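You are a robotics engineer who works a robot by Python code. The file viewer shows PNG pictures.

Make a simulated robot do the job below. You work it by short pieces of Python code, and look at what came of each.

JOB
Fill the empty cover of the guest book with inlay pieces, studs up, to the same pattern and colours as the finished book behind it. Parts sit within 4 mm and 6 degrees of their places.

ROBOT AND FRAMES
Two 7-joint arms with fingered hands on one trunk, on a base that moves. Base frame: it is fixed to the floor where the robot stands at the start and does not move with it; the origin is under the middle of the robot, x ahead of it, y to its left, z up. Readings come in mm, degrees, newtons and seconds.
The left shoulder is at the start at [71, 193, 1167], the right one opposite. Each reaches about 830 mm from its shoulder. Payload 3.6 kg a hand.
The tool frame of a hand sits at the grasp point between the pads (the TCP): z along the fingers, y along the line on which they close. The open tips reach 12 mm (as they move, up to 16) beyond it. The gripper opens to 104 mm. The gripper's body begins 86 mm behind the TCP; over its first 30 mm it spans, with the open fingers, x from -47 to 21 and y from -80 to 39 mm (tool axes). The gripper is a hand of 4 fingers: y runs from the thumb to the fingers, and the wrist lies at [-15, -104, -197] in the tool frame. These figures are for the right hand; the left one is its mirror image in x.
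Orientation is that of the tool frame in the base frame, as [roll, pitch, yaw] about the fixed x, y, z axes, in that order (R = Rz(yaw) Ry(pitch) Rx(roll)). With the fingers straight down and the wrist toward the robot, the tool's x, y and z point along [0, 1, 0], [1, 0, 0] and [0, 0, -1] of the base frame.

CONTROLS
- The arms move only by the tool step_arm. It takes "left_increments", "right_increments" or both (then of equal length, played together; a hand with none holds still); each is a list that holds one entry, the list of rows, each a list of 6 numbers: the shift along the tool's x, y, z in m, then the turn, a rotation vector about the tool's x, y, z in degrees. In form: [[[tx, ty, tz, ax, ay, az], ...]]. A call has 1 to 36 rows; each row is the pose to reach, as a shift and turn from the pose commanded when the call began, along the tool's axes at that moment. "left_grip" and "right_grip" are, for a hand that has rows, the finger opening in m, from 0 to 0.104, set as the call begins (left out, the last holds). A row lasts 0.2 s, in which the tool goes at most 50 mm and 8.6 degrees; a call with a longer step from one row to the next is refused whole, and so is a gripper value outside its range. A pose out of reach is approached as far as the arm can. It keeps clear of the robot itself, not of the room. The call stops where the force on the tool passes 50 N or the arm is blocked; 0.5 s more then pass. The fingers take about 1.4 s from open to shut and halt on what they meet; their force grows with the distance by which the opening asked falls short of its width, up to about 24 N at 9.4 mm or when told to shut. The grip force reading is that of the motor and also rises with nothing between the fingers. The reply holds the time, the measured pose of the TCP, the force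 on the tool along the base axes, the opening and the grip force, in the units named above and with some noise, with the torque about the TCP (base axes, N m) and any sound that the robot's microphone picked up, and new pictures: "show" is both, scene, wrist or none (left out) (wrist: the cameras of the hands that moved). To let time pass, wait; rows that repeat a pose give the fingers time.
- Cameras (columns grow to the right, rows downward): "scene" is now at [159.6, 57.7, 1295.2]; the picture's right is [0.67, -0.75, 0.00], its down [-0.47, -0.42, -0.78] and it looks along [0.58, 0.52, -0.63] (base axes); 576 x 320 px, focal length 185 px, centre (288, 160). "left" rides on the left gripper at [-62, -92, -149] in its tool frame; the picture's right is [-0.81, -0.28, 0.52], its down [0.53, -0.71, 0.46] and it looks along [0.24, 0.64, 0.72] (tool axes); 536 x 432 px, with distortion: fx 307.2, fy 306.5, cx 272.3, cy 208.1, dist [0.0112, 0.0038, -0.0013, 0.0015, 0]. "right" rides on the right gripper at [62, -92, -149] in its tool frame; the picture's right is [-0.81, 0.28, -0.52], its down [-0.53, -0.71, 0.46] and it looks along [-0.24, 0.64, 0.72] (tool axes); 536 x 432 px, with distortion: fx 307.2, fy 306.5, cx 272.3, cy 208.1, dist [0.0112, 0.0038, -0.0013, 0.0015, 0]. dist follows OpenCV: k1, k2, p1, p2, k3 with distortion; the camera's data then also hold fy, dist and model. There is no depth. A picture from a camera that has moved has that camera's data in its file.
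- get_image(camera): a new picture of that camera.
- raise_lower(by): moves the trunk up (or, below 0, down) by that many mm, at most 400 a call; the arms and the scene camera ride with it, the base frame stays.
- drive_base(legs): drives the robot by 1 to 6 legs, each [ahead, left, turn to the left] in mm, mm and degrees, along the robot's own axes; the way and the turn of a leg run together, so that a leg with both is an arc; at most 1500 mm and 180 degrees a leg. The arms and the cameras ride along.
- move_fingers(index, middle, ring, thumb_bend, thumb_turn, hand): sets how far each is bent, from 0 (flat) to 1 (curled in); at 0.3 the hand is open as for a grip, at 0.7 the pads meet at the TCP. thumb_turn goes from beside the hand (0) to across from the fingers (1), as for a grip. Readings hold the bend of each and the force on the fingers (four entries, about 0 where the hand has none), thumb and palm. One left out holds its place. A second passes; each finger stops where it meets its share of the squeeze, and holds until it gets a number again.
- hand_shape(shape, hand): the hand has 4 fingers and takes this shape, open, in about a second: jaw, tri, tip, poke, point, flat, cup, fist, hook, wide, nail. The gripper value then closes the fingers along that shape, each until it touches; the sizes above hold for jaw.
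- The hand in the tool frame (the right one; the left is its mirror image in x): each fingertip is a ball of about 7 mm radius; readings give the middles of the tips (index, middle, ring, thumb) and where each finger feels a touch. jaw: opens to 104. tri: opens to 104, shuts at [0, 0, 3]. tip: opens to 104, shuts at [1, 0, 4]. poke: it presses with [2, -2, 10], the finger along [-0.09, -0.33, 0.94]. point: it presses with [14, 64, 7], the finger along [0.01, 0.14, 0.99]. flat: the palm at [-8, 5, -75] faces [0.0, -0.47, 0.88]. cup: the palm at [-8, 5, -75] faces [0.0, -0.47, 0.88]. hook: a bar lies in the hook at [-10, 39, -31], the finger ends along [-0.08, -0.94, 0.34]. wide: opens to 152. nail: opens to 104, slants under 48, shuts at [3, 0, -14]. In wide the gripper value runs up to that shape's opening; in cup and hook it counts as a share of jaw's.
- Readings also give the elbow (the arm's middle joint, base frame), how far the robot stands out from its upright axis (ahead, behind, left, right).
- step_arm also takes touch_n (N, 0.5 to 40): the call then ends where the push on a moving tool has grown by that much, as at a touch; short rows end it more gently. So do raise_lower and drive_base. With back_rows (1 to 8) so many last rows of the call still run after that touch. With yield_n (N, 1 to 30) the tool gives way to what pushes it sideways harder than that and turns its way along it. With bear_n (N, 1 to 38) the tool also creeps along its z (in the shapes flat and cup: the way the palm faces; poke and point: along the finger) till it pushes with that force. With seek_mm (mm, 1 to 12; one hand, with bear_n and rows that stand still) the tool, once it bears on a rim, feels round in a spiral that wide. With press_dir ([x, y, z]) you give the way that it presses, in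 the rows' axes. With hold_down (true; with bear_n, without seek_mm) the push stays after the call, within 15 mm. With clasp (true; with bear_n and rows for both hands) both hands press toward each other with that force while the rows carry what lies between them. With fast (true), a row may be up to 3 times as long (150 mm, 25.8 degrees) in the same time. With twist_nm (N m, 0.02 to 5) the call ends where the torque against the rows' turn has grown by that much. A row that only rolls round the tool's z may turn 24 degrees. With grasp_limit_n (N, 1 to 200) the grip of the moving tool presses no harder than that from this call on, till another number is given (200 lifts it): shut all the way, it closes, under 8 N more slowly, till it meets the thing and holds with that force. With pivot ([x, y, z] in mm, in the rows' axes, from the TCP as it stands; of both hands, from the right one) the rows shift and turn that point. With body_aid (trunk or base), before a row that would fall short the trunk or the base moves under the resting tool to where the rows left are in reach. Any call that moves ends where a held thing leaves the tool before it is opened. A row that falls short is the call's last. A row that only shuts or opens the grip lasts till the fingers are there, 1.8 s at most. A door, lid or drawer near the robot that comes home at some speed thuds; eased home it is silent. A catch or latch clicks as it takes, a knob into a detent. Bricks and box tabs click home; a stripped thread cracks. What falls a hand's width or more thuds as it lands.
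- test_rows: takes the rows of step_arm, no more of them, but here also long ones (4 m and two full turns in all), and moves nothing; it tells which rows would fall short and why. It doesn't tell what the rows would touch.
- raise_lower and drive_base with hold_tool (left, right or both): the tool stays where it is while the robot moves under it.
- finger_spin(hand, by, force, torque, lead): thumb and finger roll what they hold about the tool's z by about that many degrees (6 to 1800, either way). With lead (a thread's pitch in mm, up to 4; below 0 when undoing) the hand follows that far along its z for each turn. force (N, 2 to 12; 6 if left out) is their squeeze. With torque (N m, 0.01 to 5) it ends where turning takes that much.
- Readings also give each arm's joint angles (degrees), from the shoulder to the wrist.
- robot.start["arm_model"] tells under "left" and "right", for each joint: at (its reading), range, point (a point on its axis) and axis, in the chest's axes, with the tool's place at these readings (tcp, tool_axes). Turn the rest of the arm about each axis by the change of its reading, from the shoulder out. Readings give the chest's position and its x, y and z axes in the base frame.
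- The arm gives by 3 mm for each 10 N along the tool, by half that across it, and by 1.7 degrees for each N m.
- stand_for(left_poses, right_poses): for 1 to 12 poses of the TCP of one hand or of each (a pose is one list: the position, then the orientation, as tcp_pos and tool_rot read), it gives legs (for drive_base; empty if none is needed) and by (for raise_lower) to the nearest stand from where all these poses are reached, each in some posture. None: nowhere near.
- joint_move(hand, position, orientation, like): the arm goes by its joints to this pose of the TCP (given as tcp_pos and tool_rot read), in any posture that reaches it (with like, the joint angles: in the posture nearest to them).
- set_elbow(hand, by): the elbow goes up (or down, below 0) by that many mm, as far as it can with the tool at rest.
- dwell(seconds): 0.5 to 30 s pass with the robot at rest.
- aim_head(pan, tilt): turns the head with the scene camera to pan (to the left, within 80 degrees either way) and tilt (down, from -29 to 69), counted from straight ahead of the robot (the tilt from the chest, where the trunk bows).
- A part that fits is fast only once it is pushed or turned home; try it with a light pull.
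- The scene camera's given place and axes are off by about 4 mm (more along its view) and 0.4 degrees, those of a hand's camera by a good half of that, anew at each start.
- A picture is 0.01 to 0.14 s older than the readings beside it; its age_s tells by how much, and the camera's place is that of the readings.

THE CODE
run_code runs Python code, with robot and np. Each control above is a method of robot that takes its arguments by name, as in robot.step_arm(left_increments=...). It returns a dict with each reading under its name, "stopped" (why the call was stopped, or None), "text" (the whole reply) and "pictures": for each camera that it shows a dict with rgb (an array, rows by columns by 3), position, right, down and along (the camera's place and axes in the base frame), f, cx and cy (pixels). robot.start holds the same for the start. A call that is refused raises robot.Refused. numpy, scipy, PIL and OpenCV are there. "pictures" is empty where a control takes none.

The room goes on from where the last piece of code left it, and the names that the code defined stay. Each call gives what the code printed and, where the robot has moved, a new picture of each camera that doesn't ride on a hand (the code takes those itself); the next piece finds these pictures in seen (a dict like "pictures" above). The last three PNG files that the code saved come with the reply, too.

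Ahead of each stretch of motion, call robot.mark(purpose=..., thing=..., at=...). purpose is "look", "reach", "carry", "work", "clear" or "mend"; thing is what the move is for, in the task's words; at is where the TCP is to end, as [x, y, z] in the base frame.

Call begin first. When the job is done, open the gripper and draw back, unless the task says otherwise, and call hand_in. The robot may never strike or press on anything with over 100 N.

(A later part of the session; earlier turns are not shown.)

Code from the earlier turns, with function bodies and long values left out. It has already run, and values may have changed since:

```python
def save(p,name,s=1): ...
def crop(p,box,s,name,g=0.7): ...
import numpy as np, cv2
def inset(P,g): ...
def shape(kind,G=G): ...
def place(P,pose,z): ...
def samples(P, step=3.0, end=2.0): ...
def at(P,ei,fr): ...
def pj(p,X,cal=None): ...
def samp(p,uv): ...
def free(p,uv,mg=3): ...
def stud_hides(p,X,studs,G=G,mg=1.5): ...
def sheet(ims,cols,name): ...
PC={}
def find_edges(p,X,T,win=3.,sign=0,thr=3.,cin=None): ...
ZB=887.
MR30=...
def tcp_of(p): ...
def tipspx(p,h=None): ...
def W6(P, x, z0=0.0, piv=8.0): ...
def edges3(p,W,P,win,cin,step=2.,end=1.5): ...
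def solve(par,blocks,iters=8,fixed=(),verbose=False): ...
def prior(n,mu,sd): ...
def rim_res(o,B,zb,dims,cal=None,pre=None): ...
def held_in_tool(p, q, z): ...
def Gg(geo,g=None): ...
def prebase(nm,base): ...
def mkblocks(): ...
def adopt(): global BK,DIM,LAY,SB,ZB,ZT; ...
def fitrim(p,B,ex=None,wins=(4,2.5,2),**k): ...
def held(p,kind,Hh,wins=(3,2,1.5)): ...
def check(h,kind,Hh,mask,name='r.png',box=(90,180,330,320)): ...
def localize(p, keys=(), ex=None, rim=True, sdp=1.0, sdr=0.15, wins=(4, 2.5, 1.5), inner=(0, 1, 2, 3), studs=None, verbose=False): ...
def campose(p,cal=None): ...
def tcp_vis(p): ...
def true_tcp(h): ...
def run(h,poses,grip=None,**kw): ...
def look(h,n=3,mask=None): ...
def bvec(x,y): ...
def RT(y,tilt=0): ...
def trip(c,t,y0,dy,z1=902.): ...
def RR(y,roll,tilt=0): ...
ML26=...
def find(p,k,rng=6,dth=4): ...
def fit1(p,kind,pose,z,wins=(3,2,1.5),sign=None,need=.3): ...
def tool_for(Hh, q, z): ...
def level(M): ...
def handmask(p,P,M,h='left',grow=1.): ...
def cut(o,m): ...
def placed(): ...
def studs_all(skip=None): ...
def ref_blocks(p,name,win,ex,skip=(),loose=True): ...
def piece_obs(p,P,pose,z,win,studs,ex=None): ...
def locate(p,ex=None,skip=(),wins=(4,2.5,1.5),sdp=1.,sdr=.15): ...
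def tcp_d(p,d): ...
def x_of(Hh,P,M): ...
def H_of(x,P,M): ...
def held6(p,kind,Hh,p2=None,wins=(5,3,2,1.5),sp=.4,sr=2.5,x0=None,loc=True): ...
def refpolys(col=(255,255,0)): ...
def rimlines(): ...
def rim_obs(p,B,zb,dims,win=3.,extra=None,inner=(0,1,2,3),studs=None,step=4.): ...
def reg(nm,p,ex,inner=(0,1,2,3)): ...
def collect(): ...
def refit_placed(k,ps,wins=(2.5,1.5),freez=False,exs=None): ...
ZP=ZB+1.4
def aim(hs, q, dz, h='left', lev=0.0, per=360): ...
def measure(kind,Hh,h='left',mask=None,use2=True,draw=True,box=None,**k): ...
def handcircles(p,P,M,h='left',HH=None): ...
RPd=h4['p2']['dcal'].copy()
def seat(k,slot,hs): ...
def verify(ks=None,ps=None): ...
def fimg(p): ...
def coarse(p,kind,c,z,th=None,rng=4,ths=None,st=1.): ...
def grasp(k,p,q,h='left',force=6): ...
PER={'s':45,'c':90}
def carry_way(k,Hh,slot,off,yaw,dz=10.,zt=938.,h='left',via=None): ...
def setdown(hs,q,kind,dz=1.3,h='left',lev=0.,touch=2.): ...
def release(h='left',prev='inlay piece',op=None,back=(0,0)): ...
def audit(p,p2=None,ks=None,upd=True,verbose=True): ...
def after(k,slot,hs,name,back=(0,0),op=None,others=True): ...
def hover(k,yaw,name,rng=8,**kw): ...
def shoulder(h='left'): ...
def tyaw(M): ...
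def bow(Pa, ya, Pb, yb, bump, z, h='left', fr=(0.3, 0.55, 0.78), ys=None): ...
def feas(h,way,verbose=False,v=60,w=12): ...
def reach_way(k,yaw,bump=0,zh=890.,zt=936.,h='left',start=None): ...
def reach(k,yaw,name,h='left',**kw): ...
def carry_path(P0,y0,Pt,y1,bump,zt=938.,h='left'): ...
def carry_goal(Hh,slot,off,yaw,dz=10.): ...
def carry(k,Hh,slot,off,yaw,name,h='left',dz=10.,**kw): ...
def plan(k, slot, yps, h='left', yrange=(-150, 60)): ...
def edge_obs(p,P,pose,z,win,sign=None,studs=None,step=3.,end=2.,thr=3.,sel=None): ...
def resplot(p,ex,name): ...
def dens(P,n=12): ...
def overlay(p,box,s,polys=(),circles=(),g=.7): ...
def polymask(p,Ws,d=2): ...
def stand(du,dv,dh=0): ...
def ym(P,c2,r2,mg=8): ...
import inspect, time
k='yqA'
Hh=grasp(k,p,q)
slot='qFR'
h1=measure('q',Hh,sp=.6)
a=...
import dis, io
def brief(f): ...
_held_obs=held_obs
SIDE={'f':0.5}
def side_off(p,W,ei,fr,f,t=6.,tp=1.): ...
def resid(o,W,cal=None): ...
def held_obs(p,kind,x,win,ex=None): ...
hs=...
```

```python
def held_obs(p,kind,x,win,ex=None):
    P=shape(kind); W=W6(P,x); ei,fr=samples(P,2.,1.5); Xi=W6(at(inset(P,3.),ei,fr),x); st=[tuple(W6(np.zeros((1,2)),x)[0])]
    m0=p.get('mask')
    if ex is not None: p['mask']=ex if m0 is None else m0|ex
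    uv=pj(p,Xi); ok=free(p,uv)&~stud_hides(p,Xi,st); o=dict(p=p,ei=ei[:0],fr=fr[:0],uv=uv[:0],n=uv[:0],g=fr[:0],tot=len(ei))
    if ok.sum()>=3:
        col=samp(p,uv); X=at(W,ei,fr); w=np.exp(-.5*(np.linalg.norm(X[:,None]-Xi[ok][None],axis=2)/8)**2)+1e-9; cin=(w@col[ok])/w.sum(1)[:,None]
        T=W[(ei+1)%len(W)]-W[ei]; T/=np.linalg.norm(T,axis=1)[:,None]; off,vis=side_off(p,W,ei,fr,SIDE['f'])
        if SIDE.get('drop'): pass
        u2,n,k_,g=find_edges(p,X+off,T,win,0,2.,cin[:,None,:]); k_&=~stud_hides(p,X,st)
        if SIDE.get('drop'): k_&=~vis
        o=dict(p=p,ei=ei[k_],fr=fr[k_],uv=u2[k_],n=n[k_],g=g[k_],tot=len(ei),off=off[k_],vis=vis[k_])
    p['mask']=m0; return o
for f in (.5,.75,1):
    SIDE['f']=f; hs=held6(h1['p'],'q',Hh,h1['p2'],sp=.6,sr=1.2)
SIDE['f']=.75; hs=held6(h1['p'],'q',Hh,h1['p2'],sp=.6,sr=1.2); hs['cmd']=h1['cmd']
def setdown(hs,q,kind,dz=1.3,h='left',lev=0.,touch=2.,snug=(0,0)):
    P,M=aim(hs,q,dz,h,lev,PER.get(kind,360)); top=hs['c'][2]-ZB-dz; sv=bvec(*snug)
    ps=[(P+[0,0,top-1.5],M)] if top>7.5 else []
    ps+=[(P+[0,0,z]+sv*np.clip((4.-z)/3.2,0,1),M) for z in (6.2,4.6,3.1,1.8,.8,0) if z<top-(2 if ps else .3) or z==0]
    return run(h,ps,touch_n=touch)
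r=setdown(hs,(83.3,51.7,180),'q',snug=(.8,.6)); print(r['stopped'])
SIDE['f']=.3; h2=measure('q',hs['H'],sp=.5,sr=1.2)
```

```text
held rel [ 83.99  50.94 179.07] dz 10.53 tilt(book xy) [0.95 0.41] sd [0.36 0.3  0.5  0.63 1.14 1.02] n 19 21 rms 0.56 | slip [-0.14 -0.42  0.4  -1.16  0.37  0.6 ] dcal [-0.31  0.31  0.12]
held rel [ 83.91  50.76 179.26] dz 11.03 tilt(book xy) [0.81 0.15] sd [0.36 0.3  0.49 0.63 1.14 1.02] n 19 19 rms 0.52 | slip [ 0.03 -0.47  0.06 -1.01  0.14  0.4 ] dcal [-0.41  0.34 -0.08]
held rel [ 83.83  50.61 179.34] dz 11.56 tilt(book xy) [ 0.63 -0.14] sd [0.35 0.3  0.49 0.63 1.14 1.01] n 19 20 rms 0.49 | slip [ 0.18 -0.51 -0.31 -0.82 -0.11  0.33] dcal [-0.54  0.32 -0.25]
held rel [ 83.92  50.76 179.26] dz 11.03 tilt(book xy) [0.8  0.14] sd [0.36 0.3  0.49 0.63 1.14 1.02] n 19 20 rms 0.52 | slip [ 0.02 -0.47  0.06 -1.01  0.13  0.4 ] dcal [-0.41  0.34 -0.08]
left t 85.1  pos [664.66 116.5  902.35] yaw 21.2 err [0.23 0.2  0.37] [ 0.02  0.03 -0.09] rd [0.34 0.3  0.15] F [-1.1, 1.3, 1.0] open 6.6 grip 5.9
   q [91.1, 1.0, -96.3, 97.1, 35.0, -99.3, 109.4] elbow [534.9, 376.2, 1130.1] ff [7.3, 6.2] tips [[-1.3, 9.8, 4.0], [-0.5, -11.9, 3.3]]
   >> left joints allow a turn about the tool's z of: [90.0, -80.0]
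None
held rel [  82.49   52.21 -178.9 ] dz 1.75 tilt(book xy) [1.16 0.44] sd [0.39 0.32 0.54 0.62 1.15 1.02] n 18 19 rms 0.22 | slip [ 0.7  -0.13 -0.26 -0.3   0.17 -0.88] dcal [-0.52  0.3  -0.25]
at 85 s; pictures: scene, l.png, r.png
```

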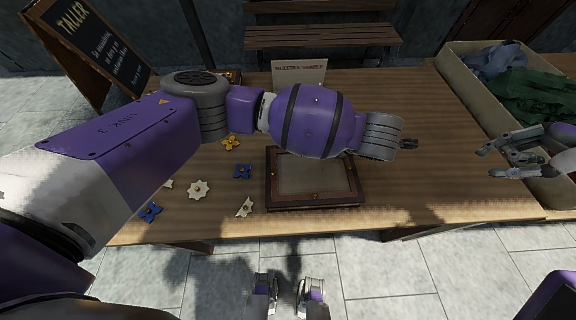

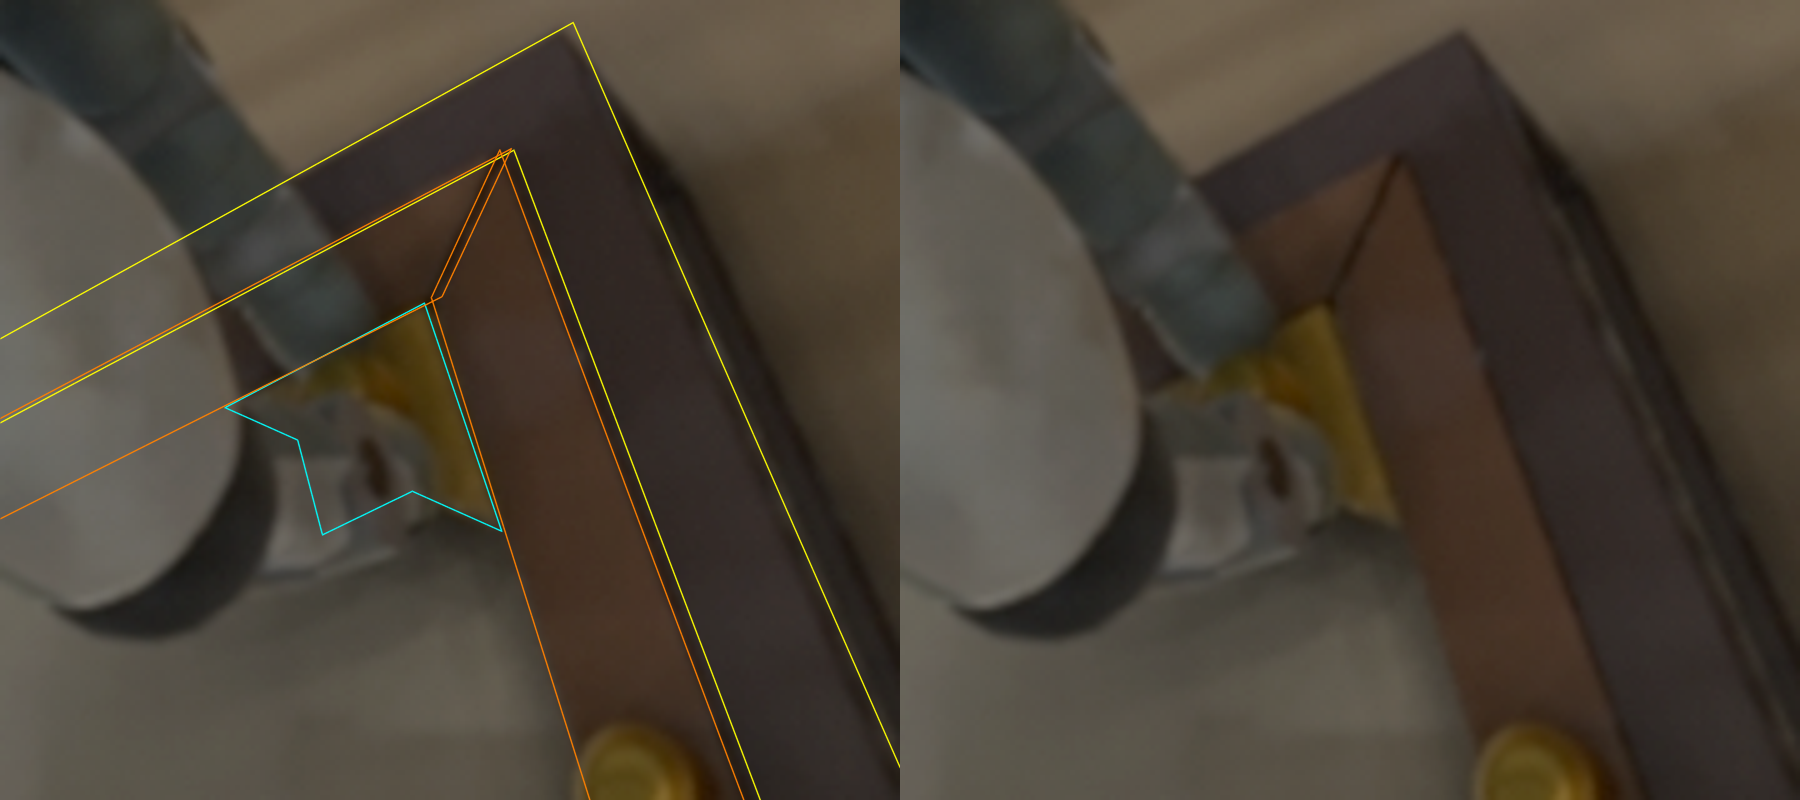

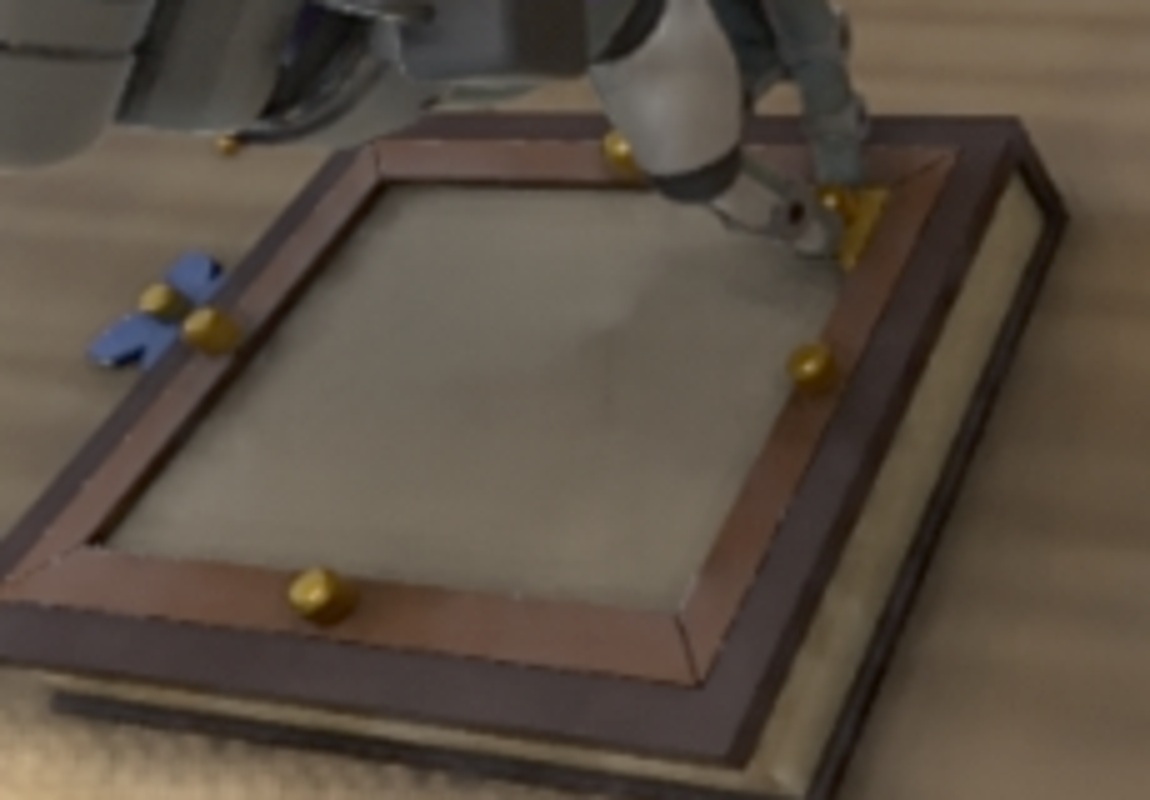

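```python
def audit(p,p2=None,ks=None,upd=True,verbose=True,skip=None):
    hm=None; ks=ks or placed()
    for pp in (p,p2):
        if pp is None: continue
        if pp is p2: hm=handmask(p2,*tcp_d(p,p['dcal'])); p2['dcal']=RPd.copy()
        locate(pp,hm,skip=ks if skip is None else skip,wins=(3,2,1.5))
    for k in ks:
        d=PC[k]; W=place(shape(d['kind']),d['pose'],ZP)
        if free(p,pj(p,at(W,*samples(shape(d['kind']))))).mean()<.25: continue
        out=refit_placed(k,[p]+([p2] if p2 is not None else []),exs=[None,hm])
        dz=refit_placed(k,[p,p2],freez=True,exs=[None,hm])[1] if p2 is not None else 0
        if verbose: print('  ',d['slot'],'err',out[2],'sd',out[3],'dz %.1f'%dz,out[4],'moved',out[0]-d['pose'])
        if upd and out[3][:2].max()<.5: d['pose']=out[0]
def after(k,slot,hs,name,back=(0,0),op=None,others=True,box=(200,170,460,370),use2=True):
    seat(k,slot,hs); release(prev=name,back=back,op=op)
    p=look('left',4,ML26); p2=look('right',3,MR30) if use2 else None
    def near(j):
        A=place(shape(PC[j]['kind']),PC[j]['pose'],0); B=place(shape(PC[k]['kind']),PC[k]['pose'],0)
        A=at(A,*samples(shape(PC[j]['kind']))); B=at(B,*samples(shape(PC[k]['kind'])))
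        return (np.linalg.norm(A[:,None]-B[None],axis=2).min(1)<3.5).sum()>3
    audit(p,p2,[k]+([j for j in placed() if j!=k and near(j)] if others else []))
    sheet([overlay(p,box,3.5,refpolys()),overlay(p,box,3.5)],2,'l.png')
    if p2 is not None: crop(p2,(0,200,230,360),5,'r.png')
    return p,p2
h2['c'][:2]+=bvec(1.3,0)[:2]; PC['ssA']['pose'][:2]+=bvec(.9,0)[:2]
pa,pb=after(k,slot,h2,'yellow quarter star')
print(pa['dcal'],pb['dcal'],RPd)
```

```text
left t 87.6  pos [663.04 115.6  923.54] yaw 21.2 err [-1.45 -0.75  0.47] [-0.04  0.05 -0.06] rd [ 0.16 -0.8  -0.44] F [0.0, 0.2, -0.3] open 22.4 grip 0.0
   q [93.0, 1.2, -95.0, 98.8, 37.2, -101.0, 109.3] elbow [538.2, 380.9, 1142.6] ff [0.1, 0.1] tips [[0.3, 19.4, 4.4], [-0.3, -20.6, 3.3]]
   >> left joints allow a turn about the tool's z of: [90.0, -80.0]
   qFR err [ 0.18 -0.25  1.83] sd [0.13 0.12 0.46] dz -0.4 [21, 26] moved [-0.22 -0.5   0.73]
   stripF err [0.14 0.93 0.05] sd [0.09 0.21 0.05] dz 0.3 [83, 92] moved [0.32 0.56 0.24]
   stripR err [ 0.62 -0.51  0.03] sd [0.22 0.07 0.06] dz -0.6 [85, 117] moved [-1.18 -0.9  -0.13]
Traceback (most recent call last):
  File "code83", line 22, in after
    sheet([overlay(p,box,3.5,refpolys()),overlay(p,box,3.5)],2,'l.png')
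           ~~~~~~~^^^^^^^^^^^^^^^^^^^^^^
  File "code69", line 7, in overlay
    def overlay(p,box,s,polys=(),circles=(),g=.7): return _ov(p,box,s,[(dens(P),c) for P,c in polys],circles,g)
                                                          ~~~^^^^^^^^^^^^^^^^^^^^^^^^^^^^^^^^^^^^^^^^^^^^^^^^^^
  File "code18", line 9, in overlay
    im=np.array(crop(p,box,s,None,g))
                ~~~~^^^^^^^^^^^^^^^^
  File "code9", line 14, in crop
    im=Image.fromarray(gam(p['rgb'],g)).crop(box); im=im.resize((im.width*s,im.height*s),Image.BICUBIC)
                                                      ~~~~~~~~~^^^^^^^^^^^^^^^^^^^^^^^^^^^^^^^^^^^^^^^^
TypeError: 'float' object cannot be interpreted as an integer
at 88 s; pictures: scene
```

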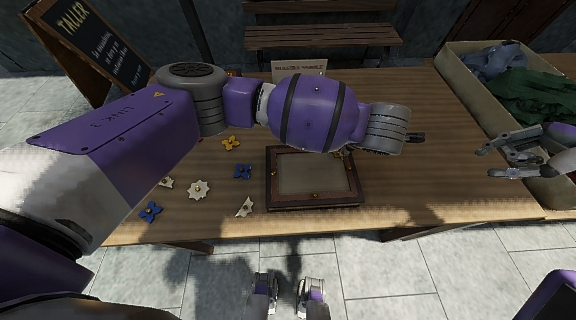

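```python
def after(k,slot,hs,name,back=(0,0),op=None,others=True,box=(190,160,420,370),use2=True):
    seat(k,slot,hs); release(prev=name,back=back,op=op)
    return post(k,others,box,use2)
def post(k,others=True,box=(190,160,420,370),use2=True):
    p=look('left',4,ML26); p2=look('right',3,MR30) if use2 else None
    def near(j):
        A=place(shape(PC[j]['kind']),PC[j]['pose'],0); B=place(shape(PC[k]['kind']),PC[k]['pose'],0)
        A=at(A,*samples(shape(PC[j]['kind']))); B=at(B,*samples(shape(PC[k]['kind'])))
        return (np.linalg.norm(A[:,None]-B[None],axis=2).min(1)<3.5).sum()>3
    audit(p,p2,[k]+([j for j in placed() if j!=k and near(j)] if others else []))
    sheet([overlay(p,box,4,refpolys()),overlay(p,box,4)],2,'l.png')
    if p2 is not None: crop(p2,(0,200,230,360),5,'r.png')
    return p,p2
pa,pb=post(k)
print(pa['dcal'],pb['dcal'],RPd)
plan('whA','hNL',[-105,-112,-120])
plan('whB','hNL',[-18,-40,-60,-80,-100])
plan('whB','hFR',[30,60,90])
plan('yhA','hFL',[-70,-60,-50])
plan('yhB','hNR',[-20,0,30])
plan('wqA','qNR',[0,30,60,90])
plan('dhA','hR',[-10,13,30])
```

```text
qFR err [ 0.16 -0.25  1.91] sd [0.12 0.12 0.41] dz -0.2 [22, 27] moved [-0.01  0.02  0.08]
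   stripF err [0.18 0.94 0.05] sd [0.09 0.21 0.05] dz 0.3 [82, 94] moved [ 0.02 -0.03  0.  ]
   stripR err [ 0.61 -0.53  0.03] sd [0.22 0.07 0.06] dz -0.7 [86, 118] moved [-0.01  0.   -0.  ]
[ 0.06 -0.13  0.15  0.03  0.02  0.08] [1.35 0.13 0.13 0.15 0.02 0.11] [ 0.05 -0.6  -0.61  0.08  0.11 -0.02]
whA pick -105 bump 0 -> hNL [(17, 90)]
whA pick -112 bump 0 -> hNL [(10, 45)]
whA pick -120 bump 0 -> hNL [(2, 45)]
whB pick -18 bump 45 -> hNL [(0, 90)]
whB pick -40 bump 0 -> hNL [(-22, 90)]
whB pick -60 bump 0 -> hNL [(-42, 45)]
whB pick -80 bump 0 -> hNL [(-62, 0)]
whB pick -100 bump 0 -> hNL [(-82, 0)]
whB pick 30 bump 45 -> hFR [(-132, 45)]
whB pick 60 bump 0 -> hFR [(-102, 45)]
whB pick 90 bump 0 -> hFR [(-72, 0)]
yhA pick -70 bump 0 -> hFL [(31, 0)]
yhA pick -60 bump 0 -> hFL [(41, 0)]
yhA pick -50 bump 0 -> hFL [(51, 0)]
yhB pick -20 bump 0 -> hNR [(-51, 0)]
yhB pick 0 bump 0 -> hNR [(-31, 0)]
yhB pick 30 bump 0 -> hNR [(-1, 0)]
wqA pick 0 bump 0 -> qNR [(-112, 0)]
wqA pick 30 bump 0 -> qNR [(-82, 0)]
wqA pick 60 bump 0 -> qNR [(-52, 0)]
wqA pick 90 bump 0 -> qNR [(-22, 0)]
dhA pick -10 bump 0 -> hR [(-23, 0)]
dhA pick 13 bump 0 -> hR [(0, 0)]
dhA pick 30 bump 0 -> hR [(17, 0)]
at 88 s; pictures: scene, l.png, r.png
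```

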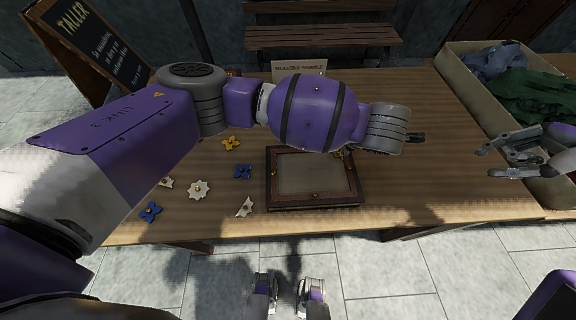

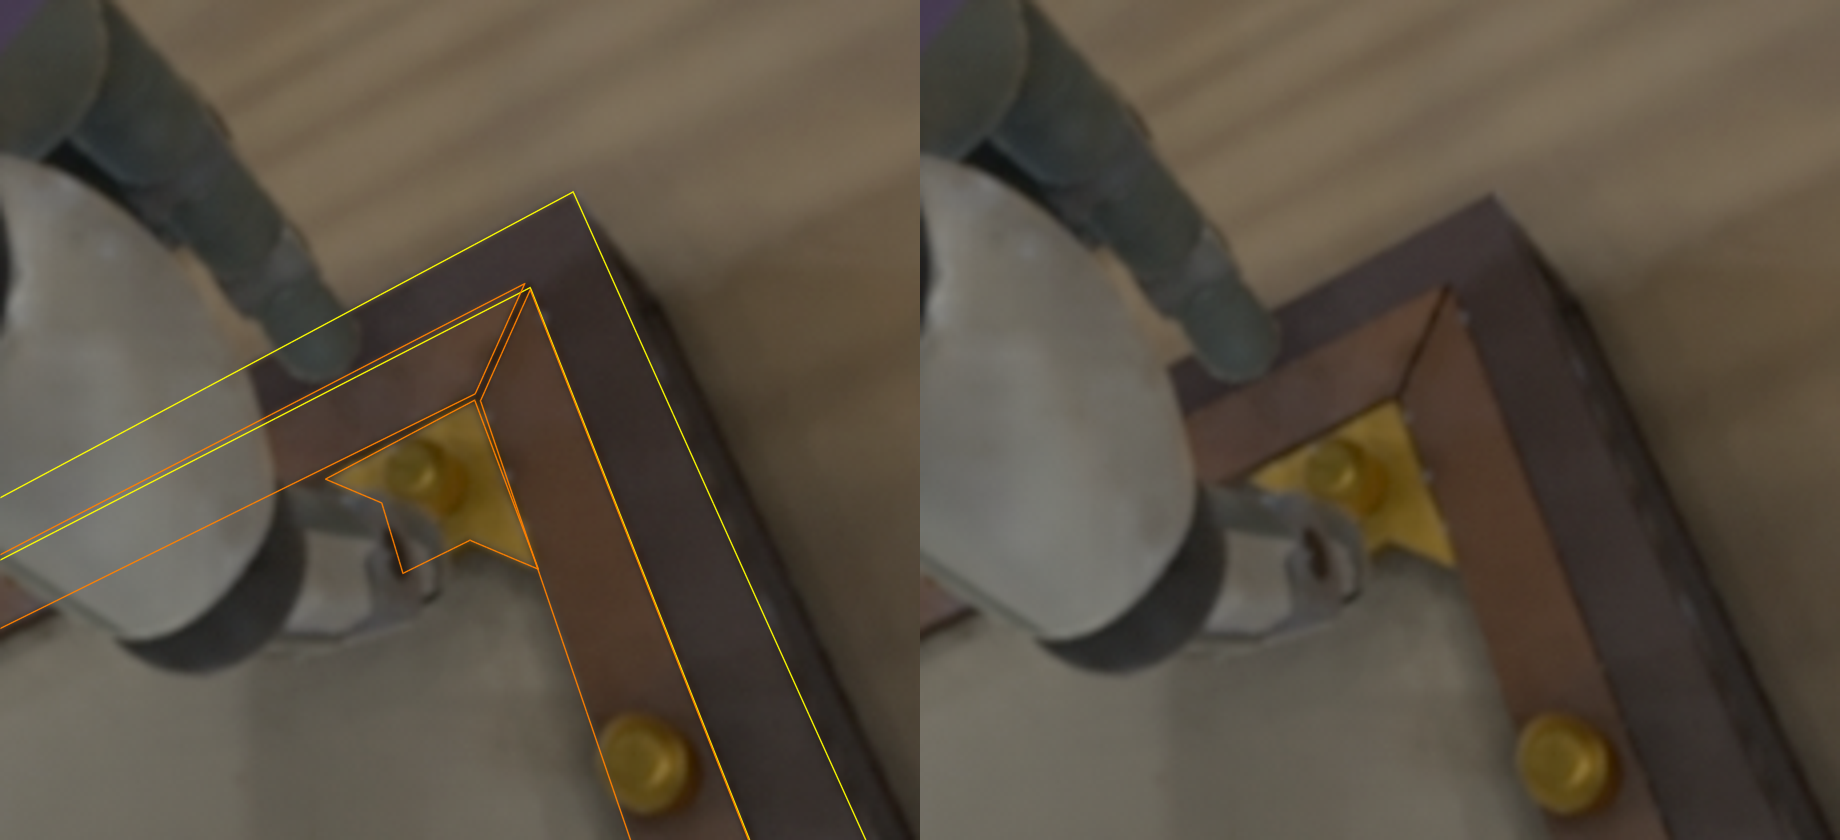

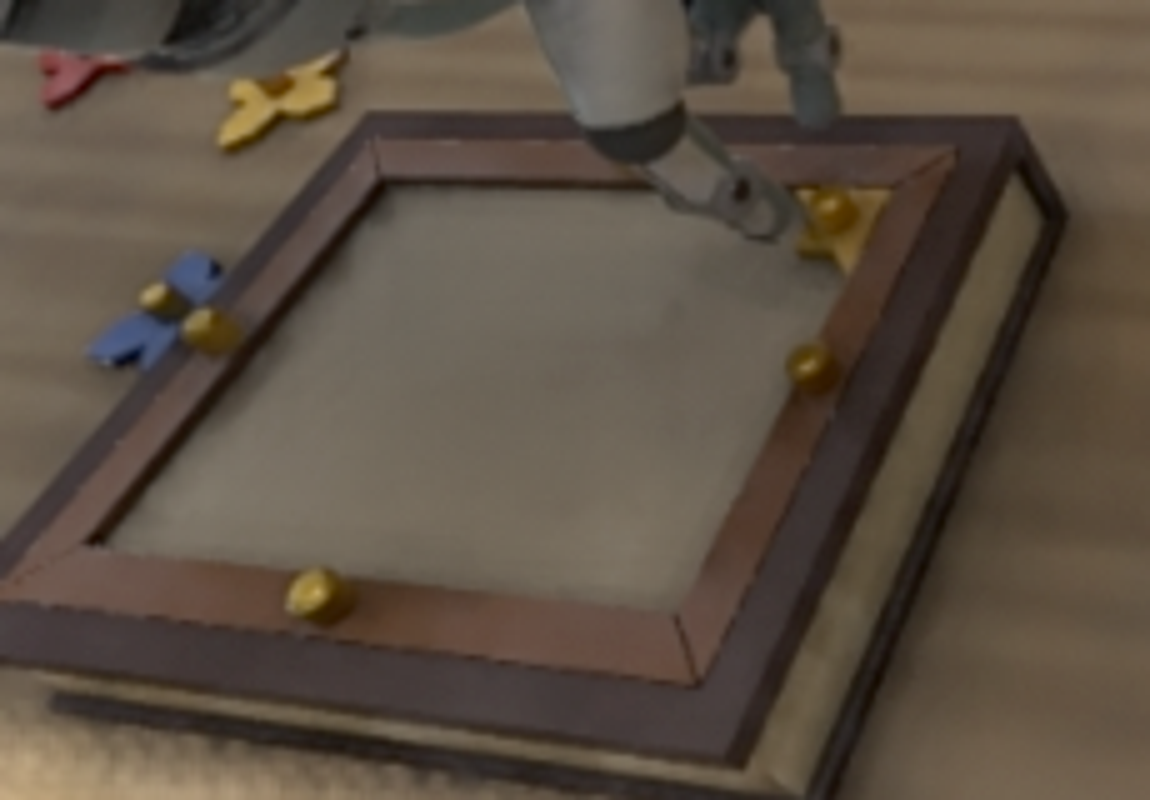

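```python
k='dhA'; p,q=hover(k,12,'dark half star')
```

```text
bump 0
left t 91.3  pos [688.58 686.19 889.26] yaw 28.6 err [ 0.12  0.48 -0.74] [ 0.21 -0.09 -0.06] rd [ 0.02 -0.49 -0.06] F [0.4, -0.5, -0.3] open 22.4 grip 0.1
   q [92.4, 71.0, -94.5, 86.7, 51.5, -42.0, 57.5] elbow [319.6, 661.9, 1198.2] ff [0.1, 0.0] tips [[0.3, 19.4, 4.4], [-0.3, -20.6, 3.3]]
   >> left joints allow a turn about the tool's z of: [20.0, -110.0]
dhA at [687.19 687.11  35.  ] shift [-0.49  2.05  5.38] rms 0.51 44
at 91 s; pictures: scene, l.png
```

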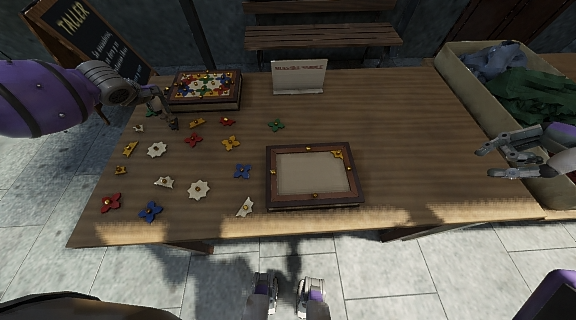

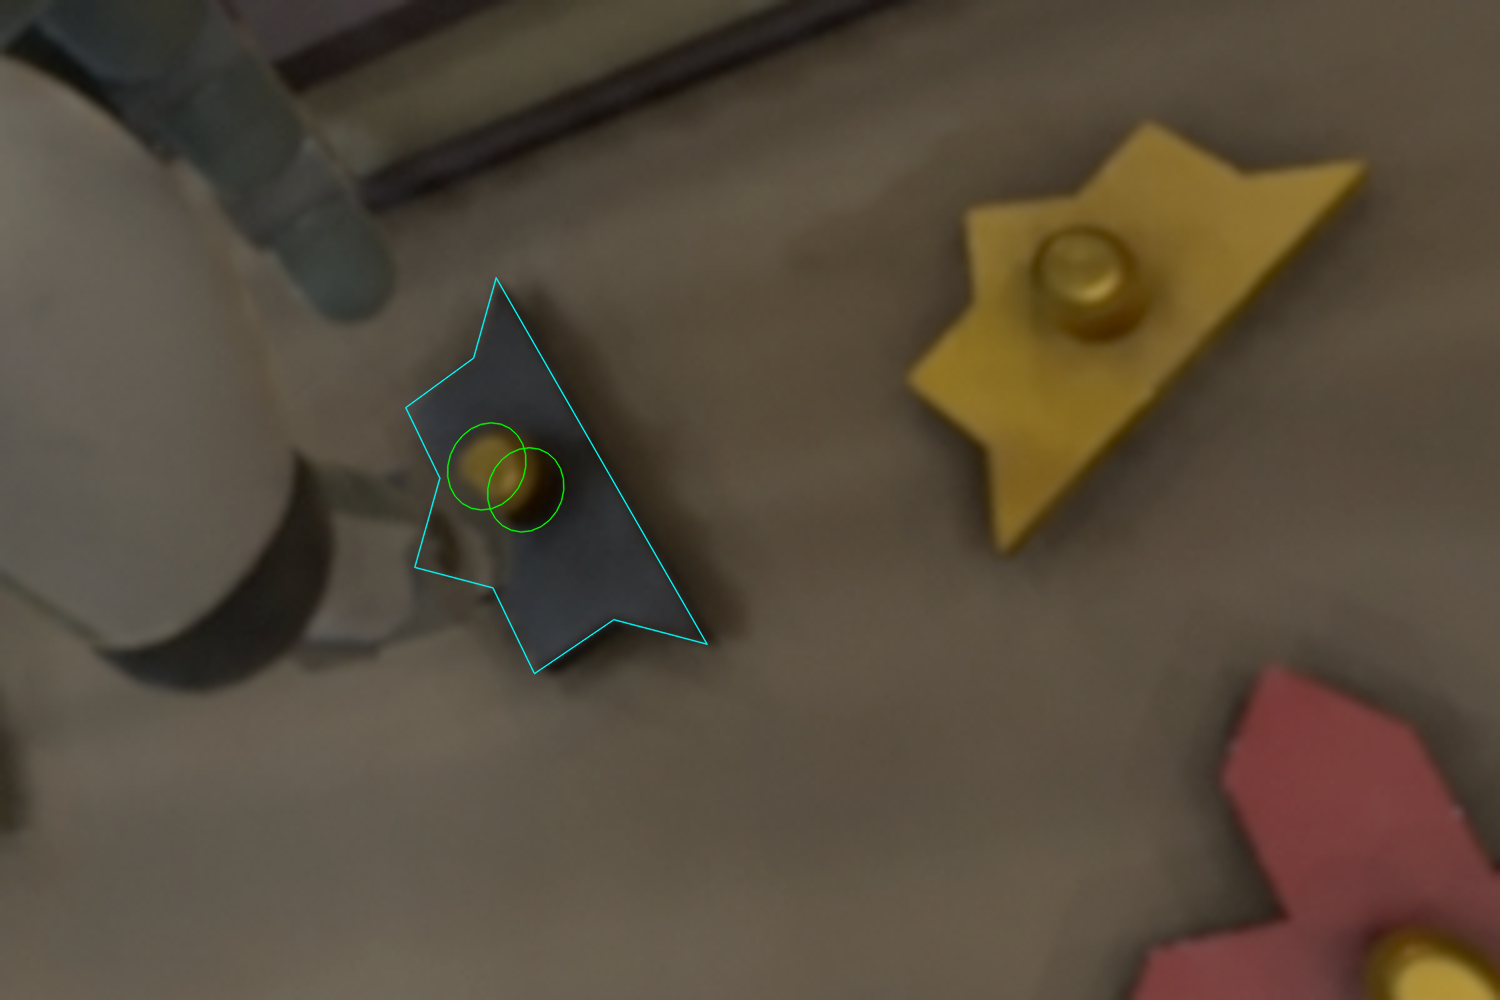

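```python
P_dhA=p; save(p,'w.png',2)
Hh=grasp(k,p,q)
slot='hR'; SIDE['f']=.75; carry(k,Hh,slot,(-.3,0,0),0,'dark half star')
h1=measure('h',Hh,sp=.6,sr=1.5)
```

```text
left t 92.5  pos [687.47 687.48 857.85] yaw 28.6 err [-0.45 -0.09  0.5 ] [-0.18 -0.18 -0.07] rd [ 0.03 -0.58 -0.15] F [-0.7, 0.2, 1.5] open 22.3 grip 0.0
   q [91.6, 68.9, -98.5, 83.2, 49.7, -37.0, 60.7] elbow [331.1, 658.9, 1188.9] ff [0.8, 0.7] tips [[0.3, 19.4, 4.4], [-0.3, -20.6, 3.3]]
   >> left joints allow a turn about the tool's z of: [10.0, -110.0]
dhA at [688.32 686.15  35.72] shift [ 1.13 -0.96  0.71] rms 0.31 30
stud in tool [-1.52  0.09 12.48]
left t 93.2  pos [687.59 687.27 858.23] yaw 28.6 err [-0.22 -0.28  0.76] [-0.16 -0.08 -0.06] rd [ 0.01 -0.57 -0.13] F [-0.7, 0.7, 2.9] open 7.4 grip 0.6
   q [91.6, 68.9, -98.5, 83.2, 49.8, -37.0, 60.6] elbow [331.1, 658.9, 1188.9] ff [3.0, 1.5] tips [[-1.4, 11.4, 4.6], [-0.2, -11.7, 3.2]]
   >> left joints allow a turn about the tool's z of: [10.0, -110.0]
gripped: moved [-1.79 -1.44  0.49] in tool [-1.68 -2.16 12.86] rms 0.37 touch [[-2.1, 12.0, 10.5], [0.4, -5.1, 3.9]]
turn 12 -> -8 bump 0
left t 97.3  pos [615.65 101.84 911.8 ] yaw 9.6 err [ 0.82 -1.01 -0.06] [ 0.02 -0.02  0.36] rd [ 0.15 -0.14  0.2 ] F [0.1, -0.4, -0.8] open 6.9 grip 6.5
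   q [90.7, 2.5, -97.8, 108.9, 32.8, -100.6, 106.5] elbow [532.6, 390.3, 1123.9] ff [5.1, 5.0] tips [[-1.4, 10.4, 3.9], [0.1, -11.6, 2.8]]
   >> left joints allow a turn about the tool's z of: [80.0, -80.0]
held rel [84.57  2.23 89.43] dz 11.73 tilt(book xy) [-3.22 -1.97] sd [0.25 0.21 0.36 0.33 1.18 0.67] n 38 45 rms 0.70 | slip [ 1.12  1.7  -1.07  2.79 -2.8   0.84] dcal [-0.21 -1.08 -0.25]
at 97 s; pictures: scene, s.png, l.png, r.png
```

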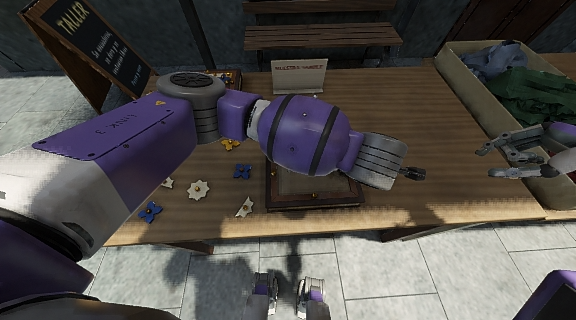

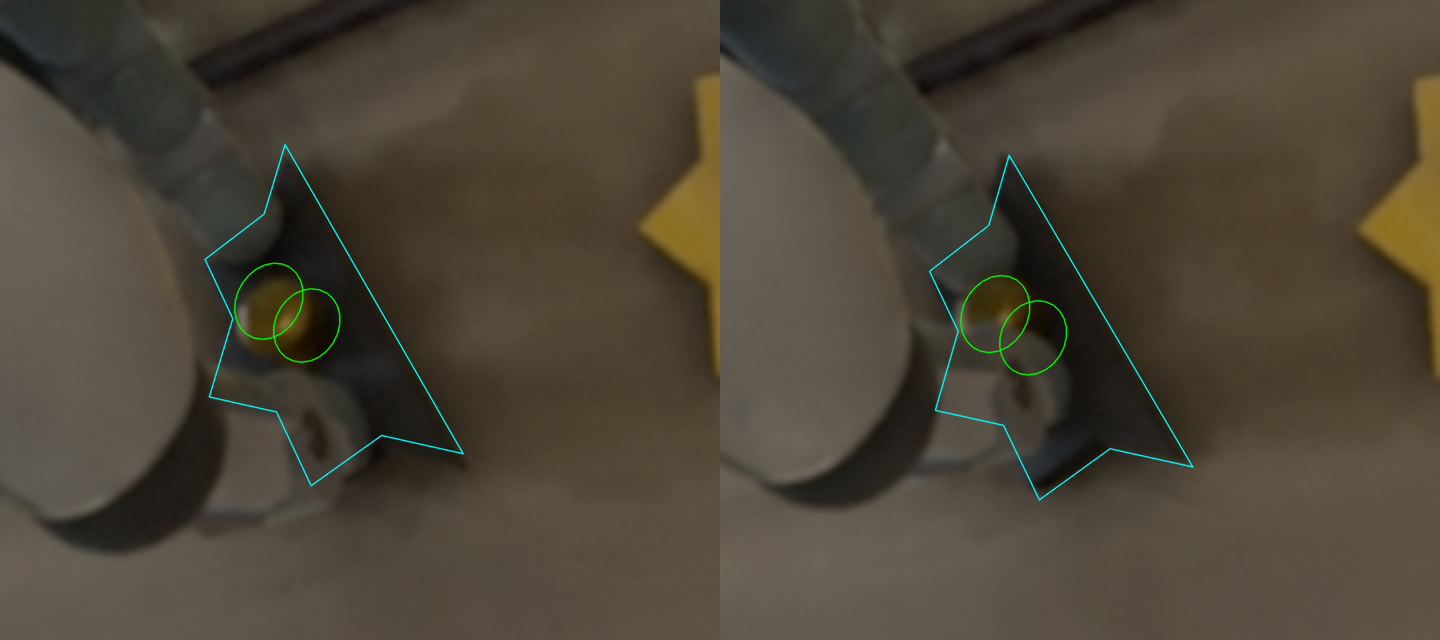

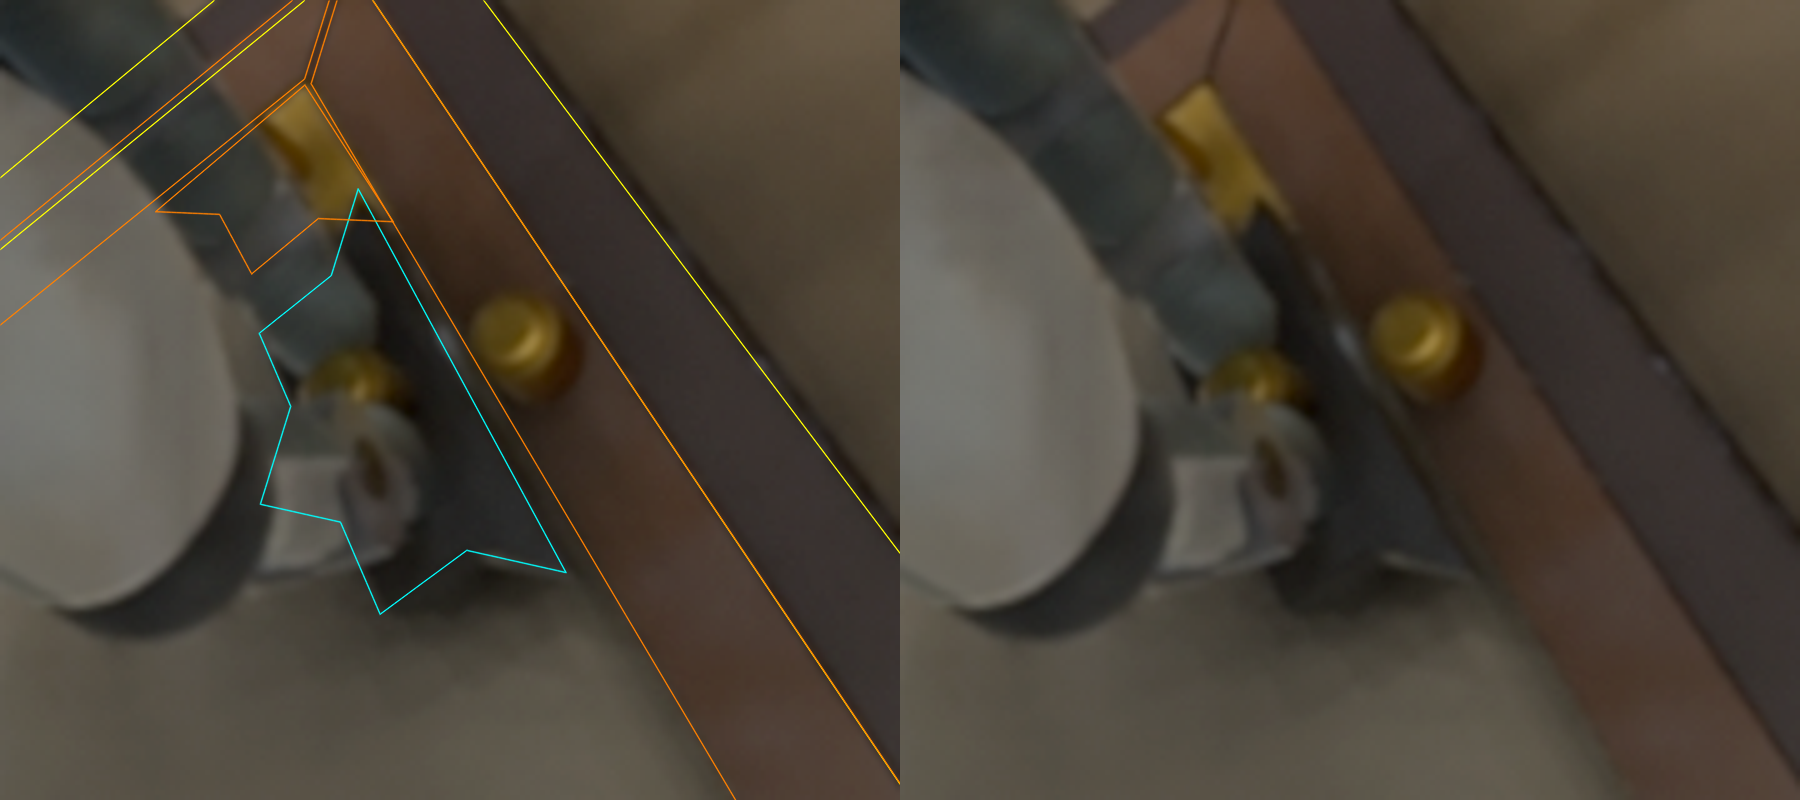

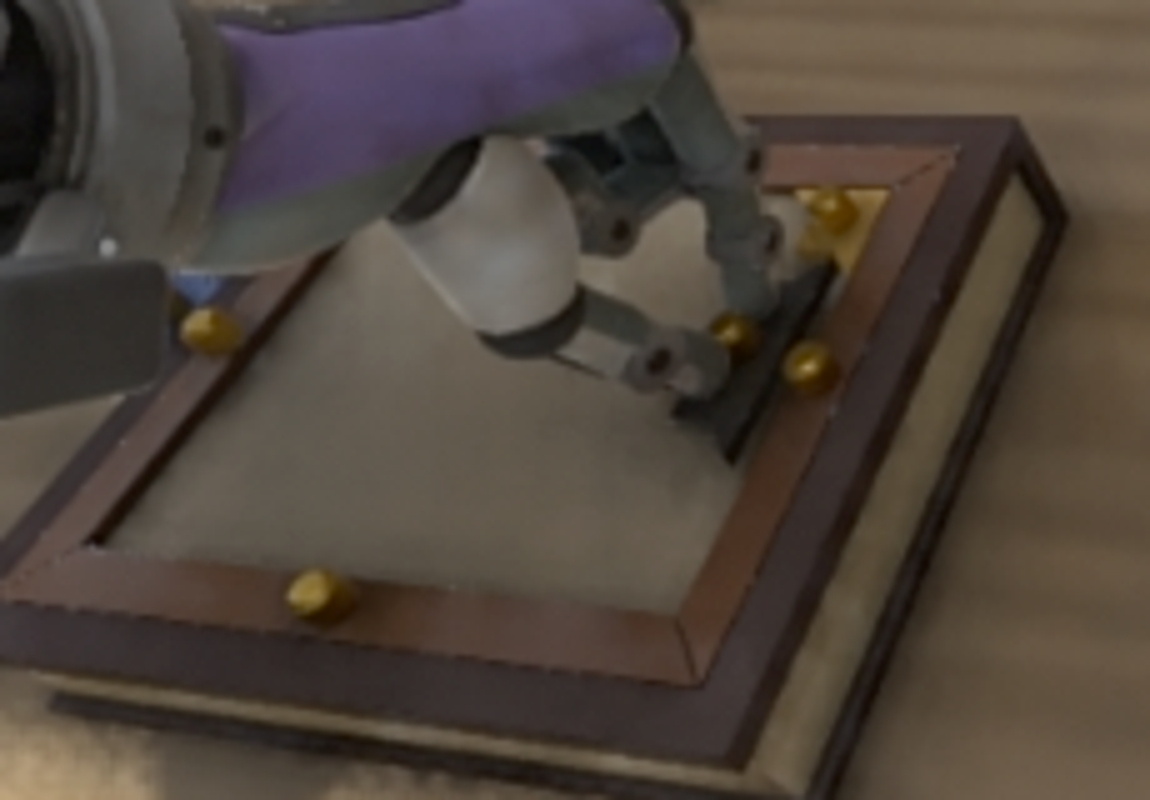

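```python
ZG=857.7
H0=(np.array([-.7,-.6,12.0]),Hh[1])
for f in (.5,.75,1):
    SIDE['f']=f; hs=held6(h1['p'],'h',H0,h1['p2'],sp=.6,sr=1.5); print('    H',hs['H'][0])
def sil(kind,x):  # top and bottom outline
    P=shape(kind); return [(W6(P,x),(0,255,255)),(W6(inset(P,1.),x,-6.),(255,0,255))]
def cbox(p,c,w,h_):
    u=pj(p,np.array([c]))[0]; return (int(u[0]-w/2),int(u[1]-h_/2),int(u[0]-w/2)+w,int(u[1]-h_/2)+h_)
def detail(hs,kind,p,p2,name='l.png'):
    b1=cbox(p,hs['c'],128,112); a=[overlay(p,b1,7,sil(kind,hs['x']),g=.55),overlay(p,b1,7,g=.55)]
    if p2 is not None: b2=cbox(p2,hs['c'],64,56); a+=[overlay(p2,b2,14,sil(kind,hs['x']),g=.55),overlay(p2,b2,14,g=.55)]
    sheet(a,2,name)
detail(hs,'h',h1['p'],h1['p2'])
```

```text
held rel [84.58  3.03 88.79] dz 11.59 tilt(book xy) [-2.81 -0.33] sd [0.23 0.22 0.36 0.31 1.21 0.69] n 38 41 rms 0.59 | slip [-0.01  0.9  -0.15  2.62 -1.15  1.48] dcal [-0.11 -1.   -0.21]
    H [-0.87 -0.06 11.84]
held rel [84.54  2.75 89.15] dz 11.90 tilt(book xy) [-3.51 -0.86] sd [0.25 0.22 0.37 0.32 1.22 0.69] n 37 41 rms 0.58 | slip [ 0.09  0.71 -0.37  3.21 -1.74  1.12] dcal [-0.23 -1.11 -0.25]
    H [-0.85 -0.34 11.62]
held rel [84.51  2.62 89.2 ] dz 11.94 tilt(book xy) [-3.85 -1.29] sd [0.24 0.22 0.38 0.32 1.22 0.69] n 38 39 rms 0.65 | slip [ 0.17  0.62 -0.4   3.49 -2.22  1.07] dcal [-0.25 -1.1  -0.26]
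    H [-0.84 -0.47 11.58]
at 97 s; pictures: l.png
```

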